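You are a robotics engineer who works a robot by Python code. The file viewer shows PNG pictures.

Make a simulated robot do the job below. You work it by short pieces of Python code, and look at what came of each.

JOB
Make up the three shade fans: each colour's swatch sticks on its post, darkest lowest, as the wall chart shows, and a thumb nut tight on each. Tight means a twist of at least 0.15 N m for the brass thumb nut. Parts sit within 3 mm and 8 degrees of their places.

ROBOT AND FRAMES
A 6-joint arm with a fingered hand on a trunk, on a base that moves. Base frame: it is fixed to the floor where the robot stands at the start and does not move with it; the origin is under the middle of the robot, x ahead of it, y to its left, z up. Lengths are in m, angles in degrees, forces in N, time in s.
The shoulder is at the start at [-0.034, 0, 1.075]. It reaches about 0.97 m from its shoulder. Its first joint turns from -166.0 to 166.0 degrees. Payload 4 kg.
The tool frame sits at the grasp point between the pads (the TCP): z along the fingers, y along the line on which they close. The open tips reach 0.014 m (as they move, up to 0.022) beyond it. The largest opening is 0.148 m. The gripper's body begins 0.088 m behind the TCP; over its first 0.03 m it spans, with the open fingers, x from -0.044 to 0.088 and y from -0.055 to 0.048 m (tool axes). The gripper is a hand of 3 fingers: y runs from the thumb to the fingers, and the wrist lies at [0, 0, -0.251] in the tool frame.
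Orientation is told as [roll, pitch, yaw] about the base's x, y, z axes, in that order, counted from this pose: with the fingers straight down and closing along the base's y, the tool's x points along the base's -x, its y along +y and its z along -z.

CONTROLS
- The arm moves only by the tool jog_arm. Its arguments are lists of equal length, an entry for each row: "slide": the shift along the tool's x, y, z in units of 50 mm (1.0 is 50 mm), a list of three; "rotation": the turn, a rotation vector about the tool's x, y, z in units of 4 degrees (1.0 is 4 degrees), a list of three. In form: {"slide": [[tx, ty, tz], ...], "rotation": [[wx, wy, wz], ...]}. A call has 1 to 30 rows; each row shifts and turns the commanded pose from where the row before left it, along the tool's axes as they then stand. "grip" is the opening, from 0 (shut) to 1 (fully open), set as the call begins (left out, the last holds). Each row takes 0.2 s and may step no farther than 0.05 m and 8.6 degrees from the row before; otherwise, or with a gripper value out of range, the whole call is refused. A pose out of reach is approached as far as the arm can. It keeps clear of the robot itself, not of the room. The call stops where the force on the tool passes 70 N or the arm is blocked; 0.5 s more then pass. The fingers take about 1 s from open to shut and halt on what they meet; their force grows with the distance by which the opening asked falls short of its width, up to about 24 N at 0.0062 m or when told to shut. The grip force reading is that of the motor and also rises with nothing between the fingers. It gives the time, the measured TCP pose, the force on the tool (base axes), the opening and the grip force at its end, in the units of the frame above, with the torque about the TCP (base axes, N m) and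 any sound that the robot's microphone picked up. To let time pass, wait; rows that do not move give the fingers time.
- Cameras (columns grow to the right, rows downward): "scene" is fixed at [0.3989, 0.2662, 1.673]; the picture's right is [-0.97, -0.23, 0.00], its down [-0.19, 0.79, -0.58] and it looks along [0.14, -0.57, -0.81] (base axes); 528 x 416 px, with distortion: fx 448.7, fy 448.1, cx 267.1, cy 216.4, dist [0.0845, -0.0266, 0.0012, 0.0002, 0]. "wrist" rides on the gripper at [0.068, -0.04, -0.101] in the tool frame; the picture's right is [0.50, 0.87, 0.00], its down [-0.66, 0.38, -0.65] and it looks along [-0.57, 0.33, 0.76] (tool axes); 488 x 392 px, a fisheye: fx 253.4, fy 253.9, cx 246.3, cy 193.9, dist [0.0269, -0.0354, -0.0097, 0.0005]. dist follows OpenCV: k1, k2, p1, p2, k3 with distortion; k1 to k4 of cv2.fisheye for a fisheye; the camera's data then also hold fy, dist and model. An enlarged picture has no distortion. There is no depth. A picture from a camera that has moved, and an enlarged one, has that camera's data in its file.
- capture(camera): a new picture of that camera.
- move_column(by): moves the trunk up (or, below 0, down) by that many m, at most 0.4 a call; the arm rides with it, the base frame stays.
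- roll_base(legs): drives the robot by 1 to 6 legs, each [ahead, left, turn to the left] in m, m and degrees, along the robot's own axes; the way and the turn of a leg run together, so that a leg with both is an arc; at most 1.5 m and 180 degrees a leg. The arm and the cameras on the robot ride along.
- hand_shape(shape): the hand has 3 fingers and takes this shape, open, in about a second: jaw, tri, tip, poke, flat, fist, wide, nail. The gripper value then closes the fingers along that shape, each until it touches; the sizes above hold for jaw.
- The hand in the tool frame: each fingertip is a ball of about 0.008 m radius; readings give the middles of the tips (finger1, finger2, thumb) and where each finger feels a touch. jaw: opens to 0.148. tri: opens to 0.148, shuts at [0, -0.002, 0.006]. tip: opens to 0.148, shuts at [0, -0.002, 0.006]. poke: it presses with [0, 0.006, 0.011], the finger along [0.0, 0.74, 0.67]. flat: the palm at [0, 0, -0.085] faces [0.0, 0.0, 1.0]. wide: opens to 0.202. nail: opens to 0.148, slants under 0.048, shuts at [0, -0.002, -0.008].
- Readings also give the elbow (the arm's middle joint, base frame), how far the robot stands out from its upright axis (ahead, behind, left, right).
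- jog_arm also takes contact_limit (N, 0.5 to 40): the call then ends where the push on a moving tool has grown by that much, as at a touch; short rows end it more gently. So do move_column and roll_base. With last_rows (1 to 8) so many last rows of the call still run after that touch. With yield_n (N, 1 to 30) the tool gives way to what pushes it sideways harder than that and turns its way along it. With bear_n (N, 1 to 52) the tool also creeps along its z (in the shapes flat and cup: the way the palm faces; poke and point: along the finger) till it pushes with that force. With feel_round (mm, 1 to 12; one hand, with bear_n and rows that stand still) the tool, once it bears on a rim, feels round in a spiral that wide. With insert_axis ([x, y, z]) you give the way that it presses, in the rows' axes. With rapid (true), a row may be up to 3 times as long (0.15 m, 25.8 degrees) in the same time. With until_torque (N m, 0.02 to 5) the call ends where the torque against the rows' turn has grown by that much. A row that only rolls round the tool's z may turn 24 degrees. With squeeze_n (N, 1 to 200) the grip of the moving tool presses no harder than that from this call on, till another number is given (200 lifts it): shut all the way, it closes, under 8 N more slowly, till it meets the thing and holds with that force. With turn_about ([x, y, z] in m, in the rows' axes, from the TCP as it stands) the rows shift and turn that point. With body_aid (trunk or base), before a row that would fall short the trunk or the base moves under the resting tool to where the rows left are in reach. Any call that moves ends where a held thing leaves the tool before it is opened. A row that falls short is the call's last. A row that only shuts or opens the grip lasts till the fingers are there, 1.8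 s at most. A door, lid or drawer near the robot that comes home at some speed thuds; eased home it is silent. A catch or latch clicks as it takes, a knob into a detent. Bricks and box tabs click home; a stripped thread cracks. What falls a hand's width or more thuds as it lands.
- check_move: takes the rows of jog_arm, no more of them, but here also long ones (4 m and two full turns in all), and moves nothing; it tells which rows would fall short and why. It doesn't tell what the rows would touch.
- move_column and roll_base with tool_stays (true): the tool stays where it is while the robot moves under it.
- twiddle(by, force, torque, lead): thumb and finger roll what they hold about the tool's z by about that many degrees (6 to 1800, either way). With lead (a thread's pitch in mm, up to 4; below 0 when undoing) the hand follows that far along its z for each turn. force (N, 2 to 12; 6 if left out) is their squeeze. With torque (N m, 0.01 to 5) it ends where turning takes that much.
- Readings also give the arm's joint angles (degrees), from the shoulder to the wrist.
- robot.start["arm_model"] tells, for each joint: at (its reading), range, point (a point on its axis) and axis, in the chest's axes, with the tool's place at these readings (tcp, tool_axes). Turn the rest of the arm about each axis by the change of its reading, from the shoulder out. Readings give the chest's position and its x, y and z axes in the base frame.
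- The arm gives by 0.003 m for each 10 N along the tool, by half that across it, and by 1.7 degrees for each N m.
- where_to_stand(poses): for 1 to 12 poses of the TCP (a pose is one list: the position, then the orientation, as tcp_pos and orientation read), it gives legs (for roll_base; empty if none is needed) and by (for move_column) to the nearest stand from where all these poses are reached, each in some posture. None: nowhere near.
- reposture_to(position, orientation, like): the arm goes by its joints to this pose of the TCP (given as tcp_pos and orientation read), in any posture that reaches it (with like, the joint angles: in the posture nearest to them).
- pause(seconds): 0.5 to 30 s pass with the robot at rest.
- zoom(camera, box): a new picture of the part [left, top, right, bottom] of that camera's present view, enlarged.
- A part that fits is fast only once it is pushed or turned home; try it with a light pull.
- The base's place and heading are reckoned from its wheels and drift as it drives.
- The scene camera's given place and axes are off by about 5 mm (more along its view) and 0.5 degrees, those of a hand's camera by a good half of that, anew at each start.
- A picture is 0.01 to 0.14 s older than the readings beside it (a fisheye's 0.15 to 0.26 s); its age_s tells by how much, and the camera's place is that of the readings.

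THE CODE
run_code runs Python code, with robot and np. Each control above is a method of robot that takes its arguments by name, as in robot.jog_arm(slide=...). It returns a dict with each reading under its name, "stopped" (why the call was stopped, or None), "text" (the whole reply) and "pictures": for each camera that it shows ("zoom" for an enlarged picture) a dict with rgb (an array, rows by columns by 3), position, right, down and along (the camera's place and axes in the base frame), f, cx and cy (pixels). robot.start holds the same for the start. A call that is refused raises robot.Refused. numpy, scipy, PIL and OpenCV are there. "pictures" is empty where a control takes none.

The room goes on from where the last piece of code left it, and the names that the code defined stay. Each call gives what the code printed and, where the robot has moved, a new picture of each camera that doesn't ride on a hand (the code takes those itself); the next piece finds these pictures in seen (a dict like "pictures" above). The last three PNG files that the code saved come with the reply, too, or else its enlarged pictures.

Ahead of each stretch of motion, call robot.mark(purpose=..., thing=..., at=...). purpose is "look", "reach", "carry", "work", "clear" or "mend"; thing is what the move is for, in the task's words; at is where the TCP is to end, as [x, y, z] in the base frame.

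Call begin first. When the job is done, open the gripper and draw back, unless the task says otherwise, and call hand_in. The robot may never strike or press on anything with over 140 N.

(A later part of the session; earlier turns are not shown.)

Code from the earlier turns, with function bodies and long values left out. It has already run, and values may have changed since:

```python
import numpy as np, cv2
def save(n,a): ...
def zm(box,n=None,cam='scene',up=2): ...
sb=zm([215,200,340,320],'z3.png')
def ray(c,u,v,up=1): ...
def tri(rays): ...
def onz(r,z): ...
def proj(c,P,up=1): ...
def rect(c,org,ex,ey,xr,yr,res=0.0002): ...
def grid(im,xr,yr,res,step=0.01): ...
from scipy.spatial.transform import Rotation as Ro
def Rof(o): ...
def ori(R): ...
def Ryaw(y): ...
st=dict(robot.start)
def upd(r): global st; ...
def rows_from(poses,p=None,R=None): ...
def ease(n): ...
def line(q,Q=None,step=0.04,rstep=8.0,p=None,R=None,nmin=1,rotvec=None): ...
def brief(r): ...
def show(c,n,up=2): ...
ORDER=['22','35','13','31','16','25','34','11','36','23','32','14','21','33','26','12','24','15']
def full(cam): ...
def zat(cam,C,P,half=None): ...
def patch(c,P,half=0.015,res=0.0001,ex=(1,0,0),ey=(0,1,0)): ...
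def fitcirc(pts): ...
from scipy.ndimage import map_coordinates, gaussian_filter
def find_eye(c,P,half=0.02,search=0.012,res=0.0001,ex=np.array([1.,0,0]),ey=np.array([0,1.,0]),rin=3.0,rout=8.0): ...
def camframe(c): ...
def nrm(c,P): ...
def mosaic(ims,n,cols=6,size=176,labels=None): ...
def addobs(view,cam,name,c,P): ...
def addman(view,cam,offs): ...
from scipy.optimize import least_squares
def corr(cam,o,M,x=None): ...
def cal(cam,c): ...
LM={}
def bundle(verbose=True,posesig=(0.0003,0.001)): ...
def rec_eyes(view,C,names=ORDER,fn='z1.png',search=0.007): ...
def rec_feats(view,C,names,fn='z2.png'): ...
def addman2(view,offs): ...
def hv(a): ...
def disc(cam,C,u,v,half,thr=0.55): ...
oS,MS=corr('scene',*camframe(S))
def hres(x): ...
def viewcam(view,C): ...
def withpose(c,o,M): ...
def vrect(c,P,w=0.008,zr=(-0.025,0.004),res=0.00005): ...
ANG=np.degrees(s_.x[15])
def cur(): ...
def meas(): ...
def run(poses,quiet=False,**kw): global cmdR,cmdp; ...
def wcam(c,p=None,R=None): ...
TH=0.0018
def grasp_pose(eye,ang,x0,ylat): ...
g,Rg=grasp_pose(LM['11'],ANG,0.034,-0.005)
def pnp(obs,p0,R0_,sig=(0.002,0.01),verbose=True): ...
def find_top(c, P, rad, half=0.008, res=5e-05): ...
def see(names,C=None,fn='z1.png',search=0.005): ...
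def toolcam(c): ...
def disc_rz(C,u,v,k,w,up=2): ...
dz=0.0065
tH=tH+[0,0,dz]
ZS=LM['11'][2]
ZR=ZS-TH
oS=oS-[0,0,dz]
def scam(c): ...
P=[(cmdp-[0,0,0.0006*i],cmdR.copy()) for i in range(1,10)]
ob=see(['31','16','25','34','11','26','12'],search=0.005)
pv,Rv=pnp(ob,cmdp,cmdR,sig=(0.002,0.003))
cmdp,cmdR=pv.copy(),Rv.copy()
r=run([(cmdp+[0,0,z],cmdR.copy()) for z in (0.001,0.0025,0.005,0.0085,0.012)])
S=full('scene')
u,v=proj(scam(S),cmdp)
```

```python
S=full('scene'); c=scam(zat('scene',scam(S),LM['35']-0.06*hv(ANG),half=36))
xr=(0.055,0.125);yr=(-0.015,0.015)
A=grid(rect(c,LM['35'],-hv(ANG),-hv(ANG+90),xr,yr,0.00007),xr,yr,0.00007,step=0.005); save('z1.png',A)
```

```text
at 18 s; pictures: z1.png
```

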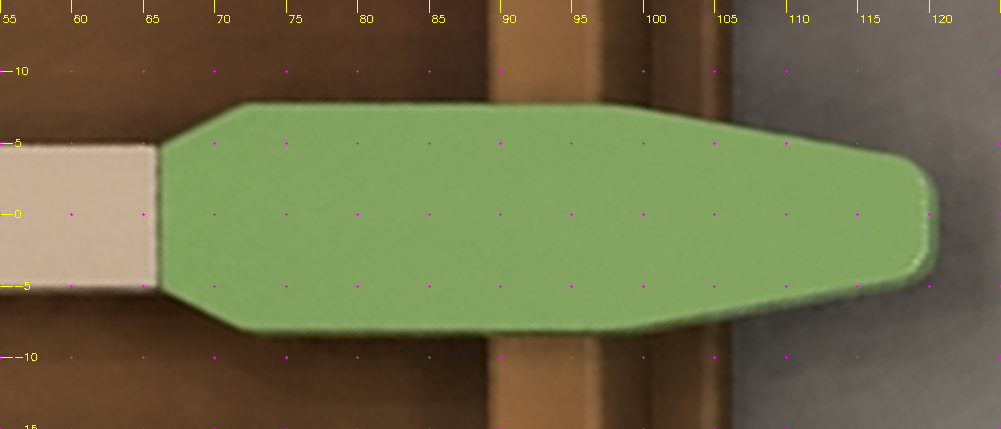

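```python
def stick_model():
    P=[];N=[];K=[]
    def seg(a,b,kind,step=1.0,m=0.8):
        a=np.array(a,float);b=np.array(b,float);L=np.linalg.norm(b-a);t=(b-a)/L
        for s in np.arange(m,L-m+1e-6,step):
            p=a+t*s; n=np.array([-t[1],t[0]])
            for sg in ((1,-1) if kind!=2 else (1,)):
                P.append([-p[0],sg*p[1],0]);N.append([-n[0],sg*n[1],0]);K.append(kind)
    for t in np.radians(np.arange(-135,136,5.)): P.append([7.97*np.cos(t),7.97*np.sin(t),0]);N.append([np.cos(t),np.sin(t),0]);K.append(0)
    for t in np.radians(np.arange(0,360,10.)): P.append([2.98*np.cos(t),2.98*np.sin(t),0]);N.append([-np.cos(t),-np.sin(t),0]);K.append(0)
    seg((7,5),(66,5),0); seg((66,5),(72,8),1); seg((72,8),(98,8),1); seg((99,7.85),(116,4.6),1); seg((66,-4),(66,4),2,0.7)
    return np.array(P)/1000,np.array(N,float),np.array(K)
SMP,SMN,SMK=stick_model()
def caps_tool():
    out=[]
    for tip,a in zip(st['fingertips'],(30,150,-90)):
        tip=np.array(tip); er=np.array([np.cos(np.radians(a)),np.sin(np.radians(a)),0]); r=tip@er
        dj=tip+0.0207*er+[0,0,-0.0054]; mj=(0.051+0.4*r)*er+[0,0,-0.043]; bs=0.036*er+[0,0,-0.09]
        out+=[(tip+0.002*er,dj,0.0118),(dj,mj,0.0118),(mj,bs,0.0135)]
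    return out
def occluded(o,P,caps):
    m=np.zeros(len(P),bool); D=P-o; L=np.linalg.norm(D,axis=1); D=D/L[:,None]
    for a,b,r in caps:
        for t in np.linspace(0,1,9):
            c=a+(b-a)*t; s=np.clip(D@(c-o),0,L); m|=np.linalg.norm(o+D*s[:,None]-c,axis=1)<r
    return m
def pj(c,P):
    o,M=camframe(c); q=(P-o)@M; return np.c_[c['f']*q[:,0]/q[:,2]+c['cx'],c['f']*q[:,1]/q[:,2]+c['cy']],q[:,2]
def fit_outline(tiles,p,R,model,caps,sig,ranges=(0.003,0.0015,0.0008,0.0004,0.0003),th=TH,fn='z1.png',bias=0.0):
    MP,MN,MK=model; p0,R0_=p.copy(),R.copy(); x=np.zeros(7)
    pre=[gaussian_filter(c['rgb'].astype(np.float32),(1.2,1.2,0)) for c in tiles]
    def pose(x): return p0+x[:3],R0_@Ro.from_rotvec(x[3:6]).as_matrix()
    for rg in ranges:
        p,R=pose(x); meas_=[]
        for ti,(c,im) in enumerate(zip(tiles,pre)):
            o=c['position']; P=p+MP@R.T; N=MN@R.T; T=np.cross(R[:,2],N)
            uv,dep=pj(c,P); t2=pj(c,P+T*1e-4)[0]-uv; t2/=np.linalg.norm(t2,axis=1)[:,None]; n2=np.c_[t2[:,1],-t2[:,0]]
            dn=((pj(c,P+N*1e-4)[0]-uv)*n2).sum(1); n2*=np.sign(dn)[:,None]; ppm=np.abs(dn)/1e-4
            w=((pj(c,P-R[:,2]*th)[0]-uv)*n2).sum(1); w[MK==2]=0; w=np.maximum(w,0)
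            H,W=im.shape[:2]; ok=(uv[:,0]>12)&(uv[:,0]<W-12)&(uv[:,1]>12)&(uv[:,1]<H-12)&(dep>0)
            if caps: ok&=~occluded(o,P,caps)&~occluded(o,P+N*0.001,caps)
            for i in np.nonzero(ok)[0]:
                k=max(3,rg*c['f']/dep[i]); ss=np.arange(-k-1,k+w[i]+1.5,0.5); q=uv[i]+ss[:,None]*n2[i]
                pr=np.stack([map_coordinates(im[...,j],[q[:,1],q[:,0]],order=1,mode='nearest') for j in range(3)],1)
                if pr.max(1).min()<3: continue
                gr=np.gradient(pr,axis=0)*2; gm=np.linalg.norm(gr,axis=1)
                if MK[i]==0: gm=gm*np.where(gr.sum(1)<0,1,0.3)
                nb=int(round(w[i]*2)); m=len(ss)-nb; sc=(gm[:m]+gm[nb:] if w[i]>4 else gm[:m])*np.exp(-0.5*(ss[:m]/(1.3*k))**2)
                j=int(np.argmax(sc))
                if 0.7<w[i]<=4 and rg<0.001: continue
                for bot in ((0,1) if w[i]>4 else (0,)):
                    jj=j+nb*bot; lo=max(1,jj-3); hi=min(len(ss)-1,jj+4)
                    if hi<=lo: continue
                    jj=lo+int(np.argmax(gm[lo:hi]))
                    if gm[jj]<3 or gm[jj]<gm[jj-1] or gm[jj]<gm[jj+1]: continue
                    den=gm[jj-1]-2*gm[jj]+gm[jj+1]; s=ss[jj]+(0.25*(gm[jj-1]-gm[jj+1])/den if den<0 else 0)
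                    meas_.append((ti,i,bot,*(uv[i]+s*n2[i]),*n2[i],min(1,gm[jj]/12),dep[i]/c['f']))
        A=np.array(meas_); ti=A[:,0].astype(int); ii=A[:,1].astype(int)
        def f(x,raw=False):
            p,R=pose(x); P=p+(MP[ii]+MN[ii]*(x[6]*(MK[ii]!=2))[:,None]-np.outer(A[:,2],[0,0,th]))@R.T; e=np.zeros(len(A))
            for t,c in enumerate(tiles):
                m=ti==t
                if m.any(): e[m]=((pj(c,P[m])[0]-A[m,3:5])*A[m,5:7]).sum(1)
            e=e*A[:,8]
            if raw: return e
            sc=max(rg/6,0.00005); u=e/sc; u=np.sign(u)*np.sqrt(np.log1p(u*u))*A[:,7]
            return np.r_[u,x[:6]/sig,(x[6]-bias)/0.00002]
        s=least_squares(f,x,x_scale=np.r_[[1e-3]*3,[1e-2]*3,1e-4]); x=s.x
    p,R=pose(x); e=f(x,True); sd=np.sqrt(np.diag(np.linalg.inv(s.jac.T@s.jac)))
    if fn:
        ims=[]
        for t,c in enumerate(tiles):
            vis=np.clip(c['rgb']*1.25,0,255).astype(np.uint8)
            for u,v in pj(c,p+MP@R.T)[0]:
                if 0<u<2000 and 0<v<2000: cv2.circle(vis,(int(round(u)),int(round(v))),1,(0,255,255),-1)
            for a,ee in zip(A[ti==t],e[ti==t]): cv2.circle(vis,(int(round(a[3])),int(round(a[4]))),1,(0,255,0) if abs(ee)<1e-4 else (255,0,0),-1)
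            ims.append(vis)
        mosaic(ims,fn,cols=len(ims),size=420)
    return dict(p=p,R=R,n=len(e),inl=float(np.mean(np.abs(e)<1e-4)),mad=float(np.median(np.abs(e))*1000),sd=sd,b=x[6])
RS0=np.diag([1.,-1,-1])   # stick axes in the tool frame when level
def stick_tiles(C,p,R,xs=((0.008,48),(0.045,44),(0.09,44))):
    T=[zat('wrist',toolcam(C),p-R[:,0]*x,half=h) for x,h in xs]
    return [toolcam(c) for c in T if c is not None]
def rpy(R): return Ro.from_matrix(RS0.T@R).as_euler('xyz',degrees=True)
def rep(F): print('eye(tool mm)',F['p']*1000,'rpy',rpy(F['R']).round(2),'n',F['n'],'inl %.2f mad %.3f b %.3f'%(F['inl'],F['mad'],F['b']*1000),'sd',(F['sd'][:3]*1000).round(2),np.degrees(F['sd'][3:6]).round(2))
C=full('wrist'); p=np.array([0.0335,-0.0053,-0.0025]); R=RS0@Ro.from_euler('x',-15,degrees=True).as_matrix()
T=stick_tiles(C,p,R)
H=fit_outline(T,p,R,(SMP,SMN,SMK),caps_tool(),np.r_[[0.003]*3,0.3,0.1,0.1]); rep(H)
```

```text
eye(tool mm) [33.4351 -4.9081 -4.3344] rpy [-12.24  -0.86   0.43] n 228 inl 0.76 mad 0.047 b -0.041 sd [0.04 0.04 0.11] [0.2  0.06 0.01]
at 18 s; pictures: z1.png
```

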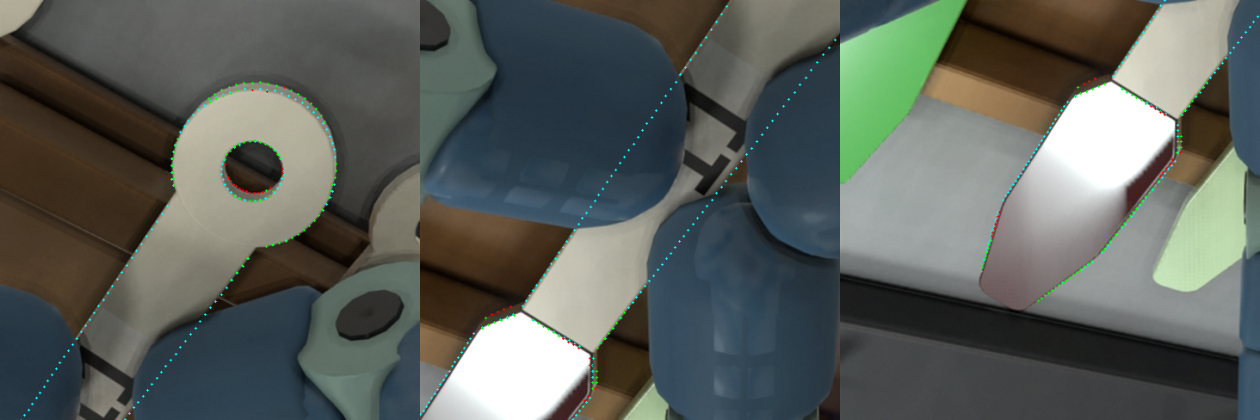

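```python
ob=see(['13','31','16','25','34','33','26','12','24'],C,fn=None)
pv,Rv=pnp(ob,cmdp,cmdR,sig=(0.002,0.002)); print(pv,ori(Rv),'above rail',(pv[2]-ZR)*1000)
Rst=Ro.from_euler('z',ANG,degrees=True).as_matrix()
for n in ('25','34'):
    p=Rv.T@(LM[n]-pv); R=Rv.T@Rst; T2=stick_tiles(C,p,R); print(n,'true',p*1000,rpy(R))
    for th in (0.0015,0.0016,0.0018):
        F=fit_outline(T2,p,R,(SMP,SMN,SMK),caps_tool(),np.r_[[0.003]*3,0.3,0.1,0.1],th=th,ranges=(0.0008,0.0004,0.0003),fn='z2.png'); rep(F)
for th in (0.0014,0.0016,0.0018):
    F=fit_outline(T,H['p'],H['R'],(SMP,SMN,SMK),caps_tool(),np.r_[[0.003]*3,0.3,0.1,0.1],th=th,ranges=(0.0008,0.0004,0.0003),fn=None); rep(F)
c=toolcam(zat('wrist',toolcam(C),H['p'],half=26)); show(c,'z3.png')
```

```text
['13', '31', '16', '25', '34', '33', '26', '12', '24']
pnp dp [-0.8348 -0.0856 -0.8269] drot [-0.0026  0.0027  0.001 ] sd [0.0364 0.0538 0.0889] [0.0343 0.111  0.0125] res [-0.1 -0.2  0.2  0.   0.1 -0.  -0.2 -0.4  0.   0.5 -0.  -0.  -0.2 -0.1  0.  -0.2  0.2  0.2]
[ 0.7152 -0.239   0.8241] [  0.1272  -0.0004 164.9983] above rail 10.614633820864139
25 true [ 33.1926 -66.6888   8.6664] [ 0.1272 -0.0016  0.5173]
eye(tool mm) [ 33.1379 -66.7431   8.8444] rpy [-0.7   1.27  1.02] n 138 inl 0.99 mad 0.018 b -0.009 sd [0.06 0.05 0.2 ] [0.53 0.67 0.2 ]
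eye(tool mm) [ 33.1555 -66.7276   8.7626] rpy [-0.87  0.68  0.85] n 151 inl 0.95 mad 0.018 b -0.014 sd [0.06 0.05 0.19] [0.51 0.58 0.18]
eye(tool mm) [ 33.2877 -66.6173   8.3384] rpy [-1.52 -0.73  0.41] n 214 inl 0.90 mad 0.023 b -0.021 sd [0.06 0.05 0.19] [0.35 0.38 0.12]
34 true [ 33.4634 -36.6907   8.7329] [ 0.1272 -0.0016  0.5173]
eye(tool mm) [ 33.4932 -36.6182   8.651 ] rpy [1.09 0.05 0.47] n 191 inl 0.92 mad 0.019 b -0.009 sd [0.05 0.01 0.15] [0.59 0.08 0.02]
eye(tool mm) [ 33.5229 -36.6206   8.563 ] rpy [1.43 0.04 0.47] n 202 inl 0.90 mad 0.021 b -0.010 sd [0.05 0.01 0.15] [0.59 0.08 0.02]
eye(tool mm) [ 33.5697 -36.6206   8.4429] rpy [2.24 0.03 0.48] n 212 inl 0.91 mad 0.025 b -0.009 sd [0.05 0.01 0.16] [0.62 0.08 0.02]
eye(tool mm) [33.6012 -5.2037 -4.863 ] rpy [-12.05  -1.13   0.58] n 187 inl 0.71 mad 0.052 b -0.013 sd [0.05 0.06 0.14] [0.28 0.08 0.02]
eye(tool mm) [33.4408 -4.8568 -4.1374] rpy [-11.36  -0.74   0.41] n 202 inl 0.70 mad 0.050 b -0.022 sd [0.04 0.05 0.12] [0.24 0.07 0.01]
eye(tool mm) [33.4372 -4.9103 -4.3404] rpy [-12.24  -0.87   0.43] n 228 inl 0.76 mad 0.047 b -0.041 sd [0.04 0.04 0.11] [0.2  0.06 0.01]
at 18 s; pictures: z2.png, z3.png
```

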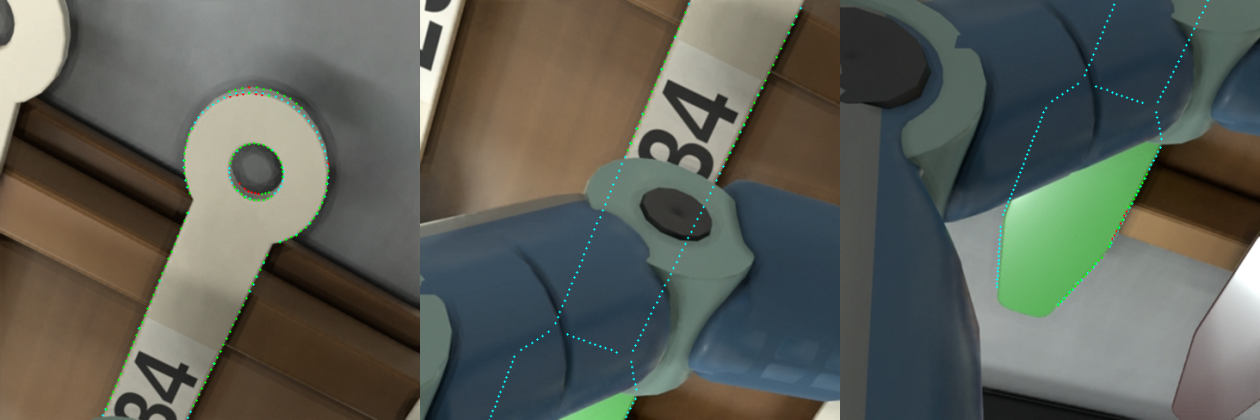

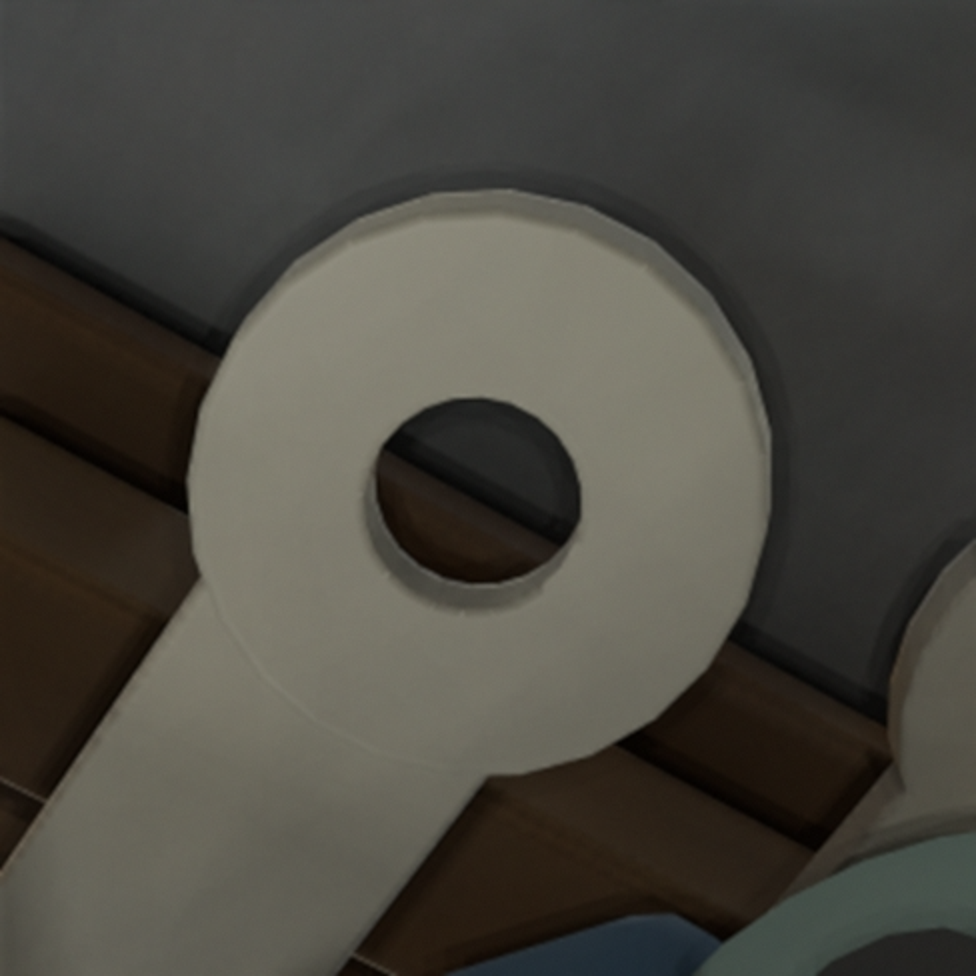

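```python
import inspect
def stick_model(Ro_=7.93,Ri=2.95,ws=5.0,wp=8.0,tr=2.0,ts=1.8,tp=1.8):
    P=[];N=[];K=[];T=[];Cl=[]
    def seg(a,b,kind,th,cl,step=1.0,m=0.8):
        a=np.array(a,float);b=np.array(b,float);L=np.linalg.norm(b-a);t=(b-a)/L
        for s in np.arange(m,L-m+1e-6,step):
            p=a+t*s; n=np.array([-t[1],t[0]])
            for sg in ((1,-1) if kind!=2 else (1,)):
                P.append([-p[0],sg*p[1],(th-tr)/2]);N.append([-n[0],sg*n[1],0]);K.append(kind);T.append(th);Cl.append(cl)
    for t in np.radians(np.arange(-135,136,5.)): P.append([Ro_*np.cos(t),Ro_*np.sin(t),0]);N.append([np.cos(t),np.sin(t),0]);K.append(0);T.append(tr);Cl.append(0)
    for t in np.radians(np.arange(0,360,10.)): P.append([Ri*np.cos(t),Ri*np.sin(t),0]);N.append([-np.cos(t),-np.sin(t),0]);K.append(0);T.append(tr);Cl.append(1)
    seg((7,ws),(66,ws),0,ts,2); seg((66,ws),(72,wp),1,tp,3); seg((72,wp),(98,wp),1,tp,4); seg((99,wp-.15),(116,wp-3.4),1,tp,5); seg((66,-4),(66,4),2,ts,6,0.7)
    return np.array(P)/1000,np.array(N,float),np.array(K),np.array(T)/1000,np.array(Cl)
def fit_outline(tiles,p,R,model,caps,sig,ranges=(0.003,0.0015,0.0008,0.0004,0.0003),fn='z1.png',bias=0.0,diag=False):
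    MP,MN,MK,MT,MCl=model; p0,R0_=p.copy(),R.copy(); x=np.zeros(7)
    pre=[gaussian_filter(c['rgb'].astype(np.float32),(1.2,1.2,0)) for c in tiles]
    def pose(x): return p0+x[:3],R0_@Ro.from_rotvec(x[3:6]).as_matrix()
    for rg in ranges:
        p,R=pose(x); meas_=[]
        for ti,(c,im) in enumerate(zip(tiles,pre)):
            o=c['position']; P=p+MP@R.T; N=MN@R.T; T=np.cross(R[:,2],N)
            uv,dep=pj(c,P); t2=pj(c,P+T*1e-4)[0]-uv; t2/=np.linalg.norm(t2,axis=1)[:,None]; n2=np.c_[t2[:,1],-t2[:,0]]
            dn=((pj(c,P+N*1e-4)[0]-uv)*n2).sum(1); n2*=np.sign(dn)[:,None]
            w=((pj(c,P-np.outer(MT,R[:,2]))[0]-uv)*n2).sum(1); w[MK==2]=0; w=np.maximum(w,0)
            H,W=im.shape[:2]; ok=(uv[:,0]>12)&(uv[:,0]<W-12)&(uv[:,1]>12)&(uv[:,1]<H-12)&(dep>0)
            if caps: ok&=~occluded(o,P,caps)&~occluded(o,P+N*0.001,caps)
            for i in np.nonzero(ok)[0]:
                k=max(3,rg*c['f']/dep[i]); ss=np.arange(-k-1,k+w[i]+1.5,0.5); q=uv[i]+ss[:,None]*n2[i]
                pr=np.stack([map_coordinates(im[...,j],[q[:,1],q[:,0]],order=1,mode='nearest') for j in range(3)],1)
                if pr.max(1).min()<3: continue
                gr=np.gradient(pr,axis=0)*2; gm=np.linalg.norm(gr,axis=1)
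                if MK[i]==0: gm=gm*np.where(gr.sum(1)<0,1,0.3)
                nb=int(round(w[i]*2)); m=len(ss)-nb; sc=(gm[:m]+gm[nb:] if w[i]>4 else gm[:m])*np.exp(-0.5*(ss[:m]/(1.3*k))**2)
                j=int(np.argmax(sc))
                if 0.7<w[i]<=4 and rg<0.001: continue
                for bot in ((0,1) if w[i]>4 else (0,)):
                    jj=j+nb*bot; lo=max(1,jj-3); hi=min(len(ss)-1,jj+4)
                    if hi<=lo: continue
                    jj=lo+int(np.argmax(gm[lo:hi]))
                    if gm[jj]<2.5 or gm[jj]<gm[jj-1] or gm[jj]<gm[jj+1]: continue
                    den=gm[jj-1]-2*gm[jj]+gm[jj+1]; s=ss[jj]+(0.25*(gm[jj-1]-gm[jj+1])/den if den<0 else 0)
                    meas_.append((ti,i,bot,*(uv[i]+s*n2[i]),*n2[i],min(1,gm[jj]/10),dep[i]/c['f'],w[i]))
        A=np.array(meas_); ti=A[:,0].astype(int); ii=A[:,1].astype(int)
        def f(x,raw=False):
            p,R=pose(x); P=p+(MP[ii]+MN[ii]*(x[6]*(MK[ii]!=2))[:,None]-np.outer(A[:,2]*MT[ii],[0,0,1]))@R.T; e=np.zeros(len(A))
            for t,c in enumerate(tiles):
                m=ti==t
                if m.any(): e[m]=((pj(c,P[m])[0]-A[m,3:5])*A[m,5:7]).sum(1)
            e=e*A[:,8]
            if raw: return e
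            sc=max(rg/6,0.00005); u=e/sc; u=np.sign(u)*np.sqrt(np.log1p(u*u))*A[:,7]
            return np.r_[u,x[:6]/sig,(x[6]-bias)/0.000005]
        s=least_squares(f,x,x_scale=np.r_[[1e-3]*3,[1e-2]*3,1e-4]); x=s.x
    p,R=pose(x); e=f(x,True); sd=np.sqrt(np.diag(np.linalg.inv(s.jac.T@s.jac)))
    if diag:
        out=''
        for cl in range(7):
            for nm,m in (('t',(A[:,2]==0)&(A[:,9]<1)),('w',(A[:,2]==0)&(A[:,9]>=1)),('b',A[:,2]==1)):
                m=m&(MCl[ii]==cl)
                if m.sum()>2: out+=' %d%s:%+.2f(%d%s)'%(cl,nm,-np.median(e[m])*1000,m.sum(),',w%.2f'%np.median(A[m,9]*A[m,8]*1000) if nm=='b' else '')
        print(out)
    if fn:
        ims=[]
        for t,c in enumerate(tiles):
            vis=np.clip(c['rgb']*1.25,0,255).astype(np.uint8)
            for u,v in pj(c,p+MP@R.T)[0]:
                if 0<u<2000 and 0<v<2000: cv2.circle(vis,(int(round(u)),int(round(v))),1,(0,255,255),-1)
            for a,ee in zip(A[ti==t],e[ti==t]): cv2.circle(vis,(int(round(a[3])),int(round(a[4]))),1,(0,255,0) if abs(ee)<1e-4 else (255,0,0),-1)
            ims.append(vis)
        mosaic(ims,fn,cols=min(3,len(ims)),size=400)
    return dict(p=p,R=R,n=len(e),inl=float(np.mean(np.abs(e)<1e-4)),mad=float(np.median(np.abs(e))*1000),sd=sd,b=x[6])
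SM=stick_model()
for n in ('31','16','25','34'):
    p=Rv.T@(LM[n]-pv); R=Rv.T@Rst; T2=stick_tiles(C,p,R,((0.0,34),(0.04,40),(0.09,40))); print(n)
    F=fit_outline(T2,p,R,SM,caps_tool(),np.r_[[1e-6]*3,[1e-5]*3],ranges=(0.0005,),fn=None,diag=True)
F=fit_outline(T,H['p'],H['R'],SM,caps_tool(),np.r_[[0.003]*3,0.3,0.1,0.1],ranges=(0.0008,0.0004,0.0003),diag=True); rep(F)
```

```text
31
 0t:+0.08(50) 0w:+0.04(45) 0b:+0.15(27,w1.62) 1t:+0.03(38) 1w:+0.02(26) 1b:+0.02(17,w1.74) 2t:+0.00(104) 2w:-0.07(94) 2b:-0.07(55,w1.56) 3t:-0.41(11) 3w:+0.19(5) 3b:-0.13(5,w1.62) 4t:-0.13(25) 4w:-0.14(25) 4b:-0.07(16,w1.51) 5t:-0.06(16) 5w:+0.27(9) 5b:-0.21(16,w1.14) 6t:-0.04(16)
16
 0t:+0.05(24) 0w:+0.05(33) 0b:+0.12(30,w0.94) 1t:+0.00(19) 1w:-0.00(14) 1b:-0.13(9,w1.17) 2t:-0.04(91) 2w:-0.05(91) 2b:-0.03(86,w0.99) 3t:-0.03(12) 3w:-0.12(12) 3b:-0.10(12,w1.35) 4t:-0.04(35) 5t:-0.03(9) 6t:+0.13(20)
25
 0t:+0.02(25) 0w:-0.03(22) 0b:+0.08(22,w0.54) 1t:-0.03(17) 1w:-0.04(15) 1b:+0.09(13,w0.70) 2t:-0.07(67) 2w:-0.11(26) 2b:-0.01(18,w0.40)
34
 0t:+0.06(27) 0w:-0.05(5) 0b:+0.06(19,w0.43) 1t:-0.03(18) 1w:-0.07(13) 1b:+0.02(14,w0.55) 2t:-0.04(62) 4t:-0.11(19) 5t:-0.04(16)
 0t:+0.00(26) 0w:-0.06(15) 0b:+0.03(20,w0.53) 1t:-0.03(18) 1w:-0.02(13) 1b:+0.03(14,w0.65) 2t:-0.04(20) 3w:-0.03(23) 3b:+0.02(18,w0.67) 4t:-0.03(28) 5t:-0.05(32) 6t:-0.04(20)
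eye(tool mm) [33.426  -4.9312 -4.4069] rpy [-11.95  -0.83   0.41] n 247 inl 0.78 mad 0.046 b -0.010 sd [0.03 0.04 0.11] [0.18 0.06 0.02]
at 18 s; pictures: z1.png
```

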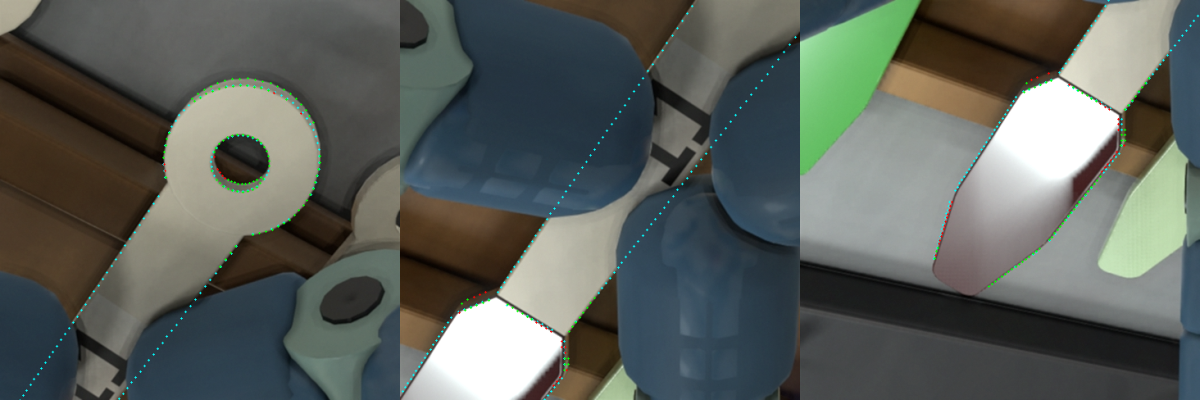

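```python
SM=stick_model(Ro_=7.98,Ri=2.97,ws=4.95,wp=7.93,tr=2.05,ts=1.8,tp=1.75); TH=0.002
def scene_tiles(pv,Rv,p,R,xs=(0.06,)):
    S=full('scene'); out=[]
    for x in xs:
        c=zat('scene',scam(S),pv+Rv@(p-R[:,0]*x),half=32)
        out.append(withpose(c,Rv.T@(oS-pv),Rv.T@MS))
    return out
PALM=[(np.array([0,0,-0.115]),np.array([0,0,-0.25]),0.056)]
TS=scene_tiles(pv,Rv,H['p'],H['R'])
for roll in (-12,-17):
    R=RS0@Ro.from_euler('xyz',[roll,-0.5,0.4],degrees=True).as_matrix()
    F=fit_outline(T,np.array([0.0334,-0.0049,-0.0035]),R,SM,caps_tool(),np.r_[[0.003]*3,0.3,0.1,0.1],ranges=(0.0008,0.0004,0.0003),diag=True); rep(F)
    F=fit_outline([T[0],T[2]]+TS,np.array([0.0334,-0.0049,-0.0035]),R,SM,caps_tool(),np.r_[[0.003]*3,0.3,0.1,0.1],ranges=(0.0015,0.0008,0.0004,0.0003),diag=True); rep(F)
```

```text
0t:-0.01(26) 0w:-0.07(12) 0b:+0.01(20,w0.53) 1t:-0.02(18) 1w:-0.03(13) 1b:+0.04(14,w0.66) 2t:-0.01(20) 3w:+0.00(23) 3b:-0.04(14,w0.45) 4t:-0.01(27) 5t:-0.01(32) 6t:-0.09(20)
eye(tool mm) [33.2332 -4.7126 -3.8567] rpy [-12.12  -0.54   0.33] n 239 inl 0.82 mad 0.036 b -0.006 sd [0.03 0.04 0.09] [0.18 0.05 0.01]
 0t:-0.03(26) 0w:-0.10(14) 0b:-0.01(20,w0.53) 1t:-0.02(18) 1w:-0.02(13) 1b:+0.05(14,w0.66) 2t:+0.03(27) 3t:-0.07(12) 3w:+0.01(12) 3b:-0.05(10,w0.45) 4t:-0.10(49) 5t:-0.04(48) 6t:+0.02(20)
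eye(tool mm) [33.3373 -4.837  -4.1586] rpy [-12.34  -0.69   0.39] n 283 inl 0.69 mad 0.053 b -0.009 sd [0.02 0.02 0.05] [0.22 0.04 0.01]
 0t:-0.01(26) 0w:-0.07(12) 0b:+0.01(20,w0.53) 1t:-0.03(18) 1w:-0.02(13) 1b:+0.04(14,w0.66) 2t:-0.01(20) 3w:+0.00(22) 3b:-0.00(13,w0.45) 4t:-0.01(27) 5t:-0.01(32) 6t:-0.09(20)
eye(tool mm) [33.232  -4.7095 -3.851 ] rpy [-12.11  -0.54   0.33] n 237 inl 0.82 mad 0.037 b -0.005 sd [0.03 0.04 0.09] [0.18 0.05 0.01]
 0t:-0.03(26) 0w:-0.10(14) 0b:-0.01(20,w0.53) 1t:-0.02(18) 1w:-0.02(13) 1b:+0.05(14,w0.66) 2t:+0.03(27) 3t:-0.07(12) 3w:+0.01(12) 3b:+0.01(9,w0.46) 4t:-0.10(48) 5t:-0.04(48) 6t:+0.02(20)
eye(tool mm) [33.3383 -4.838  -4.1611] rpy [-12.35  -0.69   0.39] n 281 inl 0.69 mad 0.051 b -0.009 sd [0.02 0.02 0.05] [0.22 0.04 0.01]
at 18 s; pictures: z1.png
```

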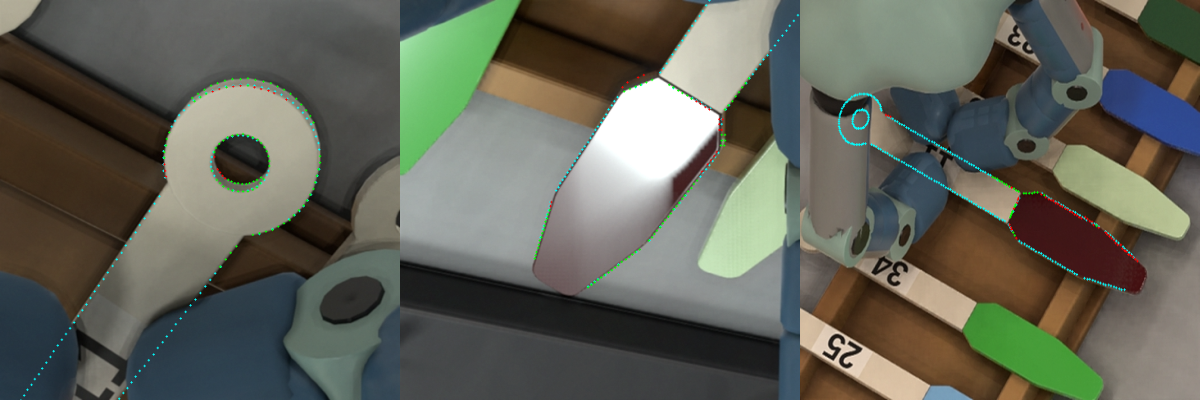

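```python
H=fit_outline(T,np.array([0.0334,-0.0049,-0.0035]),RS0@Ro.from_euler('xyz',[-12,-0.5,0.4],degrees=True).as_matrix(),SM,caps_tool(),np.r_[[0.003]*3,0.3,0.1,0.1],ranges=(0.0008,0.0004,0.0003),fn=None)
cmdp,cmdR=pv.copy(),Rv.copy()
d=LM['Rpost']-LM['Gpost']; BANG=np.degrees(np.arctan2(d[1],d[0]))-90; ZP=LM['Rpost'][2]; ZB=ZP-0.0197; print(BANG,ZP,ZB)
def place_pose(H,col,h,roll,pitch=1.5,off=(0,0)):
    # h: height of the eye's underside over the post's top
    Rs=Ro.from_euler('xyz',[roll,pitch,BANG],degrees=True).as_matrix(); R=Rs@H['R'].T
    mid=H['p']-H['R'][:,2]*0.001
    return LM[col+'post']+[off[0],off[1],h+0.001]-R@mid,R
from scipy.interpolate import PchipInterpolator
from scipy.spatial.transform import Slerp
def spline(pts,Q,step=0.03,rstep=7.5,rot_span=(0.1,0.85),endslow=True):
    p,R=cur(); pts=np.array([p]+[np.asarray(q,float) for q in pts]); s=np.r_[0,np.cumsum(np.linalg.norm(np.diff(pts,axis=0),axis=1))]
    f=PchipInterpolator(s,pts); rv=Ro.from_matrix(Q@R.T).as_rotvec(); n=3
    while True:
        t=ease(n); u=np.clip((t-rot_span[0])/(rot_span[1]-rot_span[0]),0,1); u[-1]=1; X=f(t*s[-1])
        if np.linalg.norm(np.diff(np.vstack([p,X]),axis=0),axis=1).max()<=step and np.diff(np.r_[0,u]).max()*np.degrees(np.linalg.norm(rv))<=rstep: break
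        n+=1
    return [(X[i],Ro.from_rotvec(rv*u[i]).as_matrix()@R) for i in range(n)]
q,Q=place_pose(H,'R',0.018,-6); print(q,ori(Q))
mid1=cmdp+(q-cmdp)*0.15; mid1[2]=0.848; mid2=cmdp+(q-cmdp)*0.7; mid2[2]=0.858
robot.mark(purpose='carry',thing='swatch stick 11',at=q.tolist())
r=run(spline([mid1,mid2,q],Q,step=0.028)); print(r['fingertips'],r.get('touch'),r['joint angles'])
C=full('wrist'); show(C,'w.png')
T=stick_tiles(C,H['p'],H['R']); H2=fit_outline(T,H['p'],H['R'],SM,caps_tool(),np.r_[[0.003]*3,0.3,0.1,0.1],ranges=(0.0015,0.0008,0.0004,0.0003)); rep(H2)
S=full('scene'); u,v=proj(scam(S),cmdp); hs=zm([u-30,v-28,u+30,v+20],'z3.png')
```

```text
-7.424985232864302 0.8280862317614912 0.8083862317614912
[ 0.5352 -0.1778  0.8449] [ -6.1141  -2.0739 172.3006]
t 20.6 stop None pos [0.532, -0.1781, 0.847] ori [-5.7, -2.2, 172.9] F [-1.1, -0.2, -0.5] T [-0.01, 0.04, -0.01] gap 0.0088 gf 3.9
[[0.0084, 0.0056, -0.0085], [-0.0072, 0.0059, -0.0091], [-0.0003, -0.0131, -0.008]] [[0.0074, 0.0003, -0.004], [-0.0062, 0.0005, -0.0035], [-0.0005, -0.0095, -0.0006]] [17.3, 19.3, 0.0, 124.4, 15.8, 31.2, 66.4]
eye(tool mm) [33.2015 -4.7595 -3.751 ] rpy [-13.97  -0.83   0.39] n 277 inl 0.81 mad 0.051 b -0.004 sd [0.03 0.04 0.1 ] [0.22 0.06 0.01]
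at 21 s; pictures: scene, w.png, z1.png, z3.png
```

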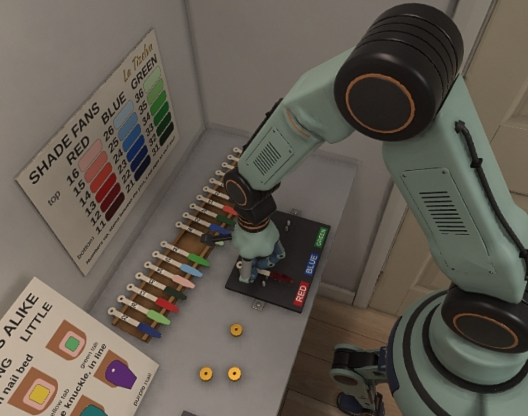

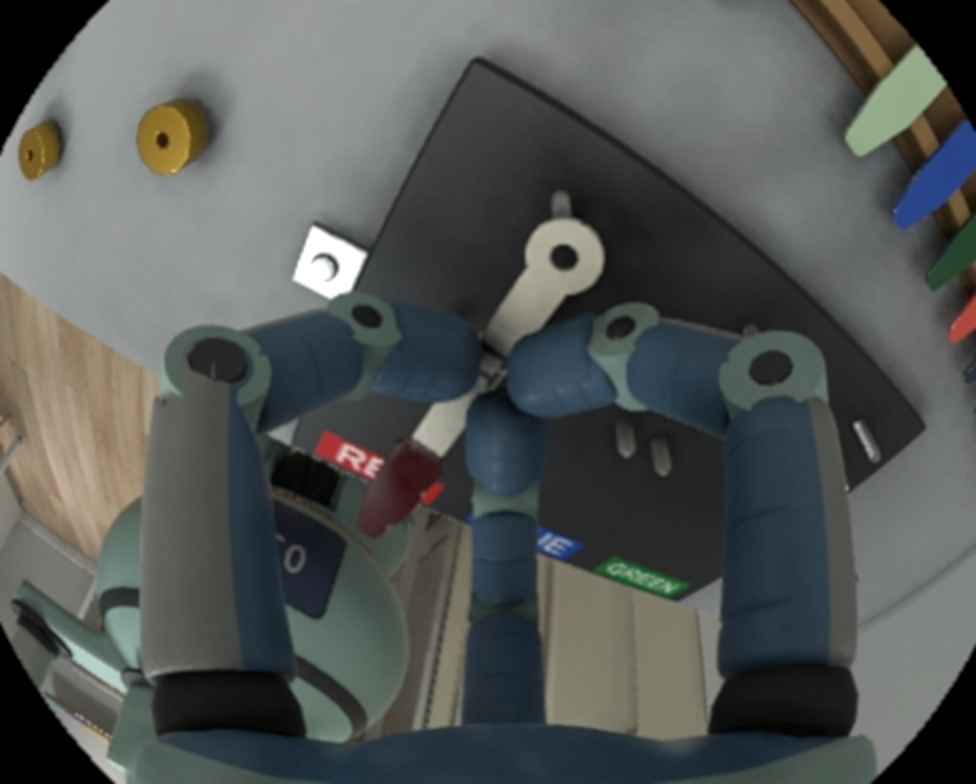

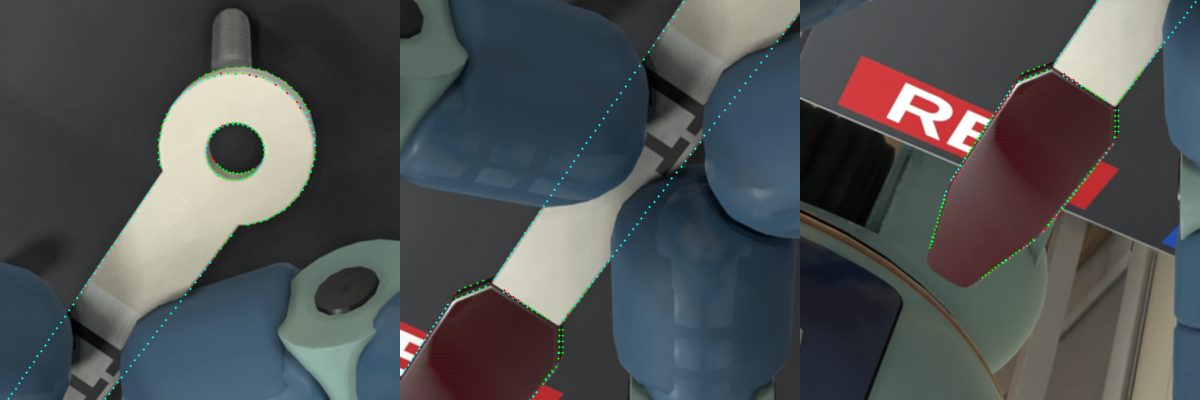

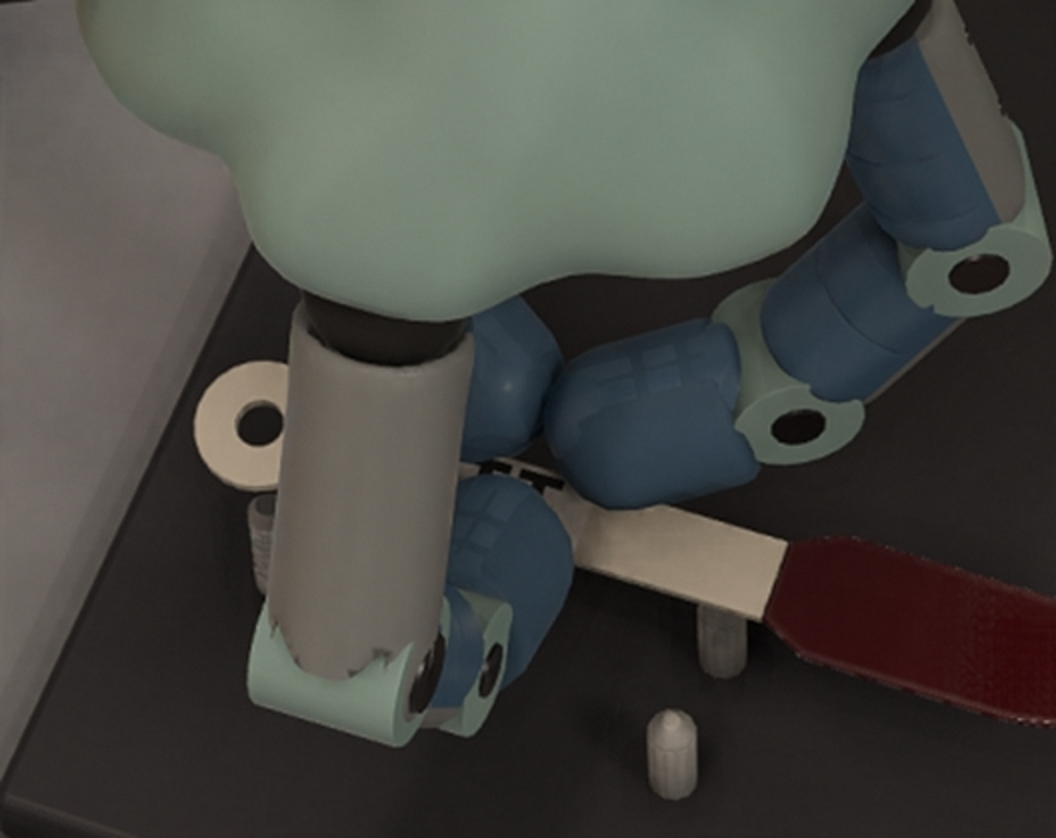

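```python
H=H2
BX,BY=hv(BANG),hv(BANG+90); BO=LM['Bpost'].copy(); BO[2]=ZB; RB=np.c_[BX,BY,[0,0,1]]
for n in LM:
    if n not in ORDER: print(n,(RB.T@(LM[n]-BO)*1000).round(2))
xr=(-0.17,0.04);yr=(-0.14,0.14)
A=grid(rect(scam(sb),BO,BX,BY,xr,yr,0.00025),xr,yr,0.00025); save('z1.png',np.clip(A*1.3,0,255))
c=zm([205,10,285,90],'z2.png',cam='wrist')
c=zm([130,100,210,180],'z3.png',cam='wrist')
```

```text
Bp1 [-55.93  -9.08  15.43]
Bp2 [-55.83   8.65  15.43]
Bpost [ 0.   0.  19.7]
Gp1 [-55.86 -83.82  15.42]
Gp2 [-55.83 -66.33  15.43]
Gpost [  0.06 -75.1   19.71]
Rp1 [-56.06  66.09  15.42]
Rp2 [-56.1   83.7   15.42]
Rpost [ 0.06 74.96 19.7 ]
n1 [-38.65 194.79   2.86]
n2 [-18.15 292.73   2.88]
n3 [-68.47 274.78   2.87]
at 21 s; pictures: z1.png, z2.png, z3.png
```

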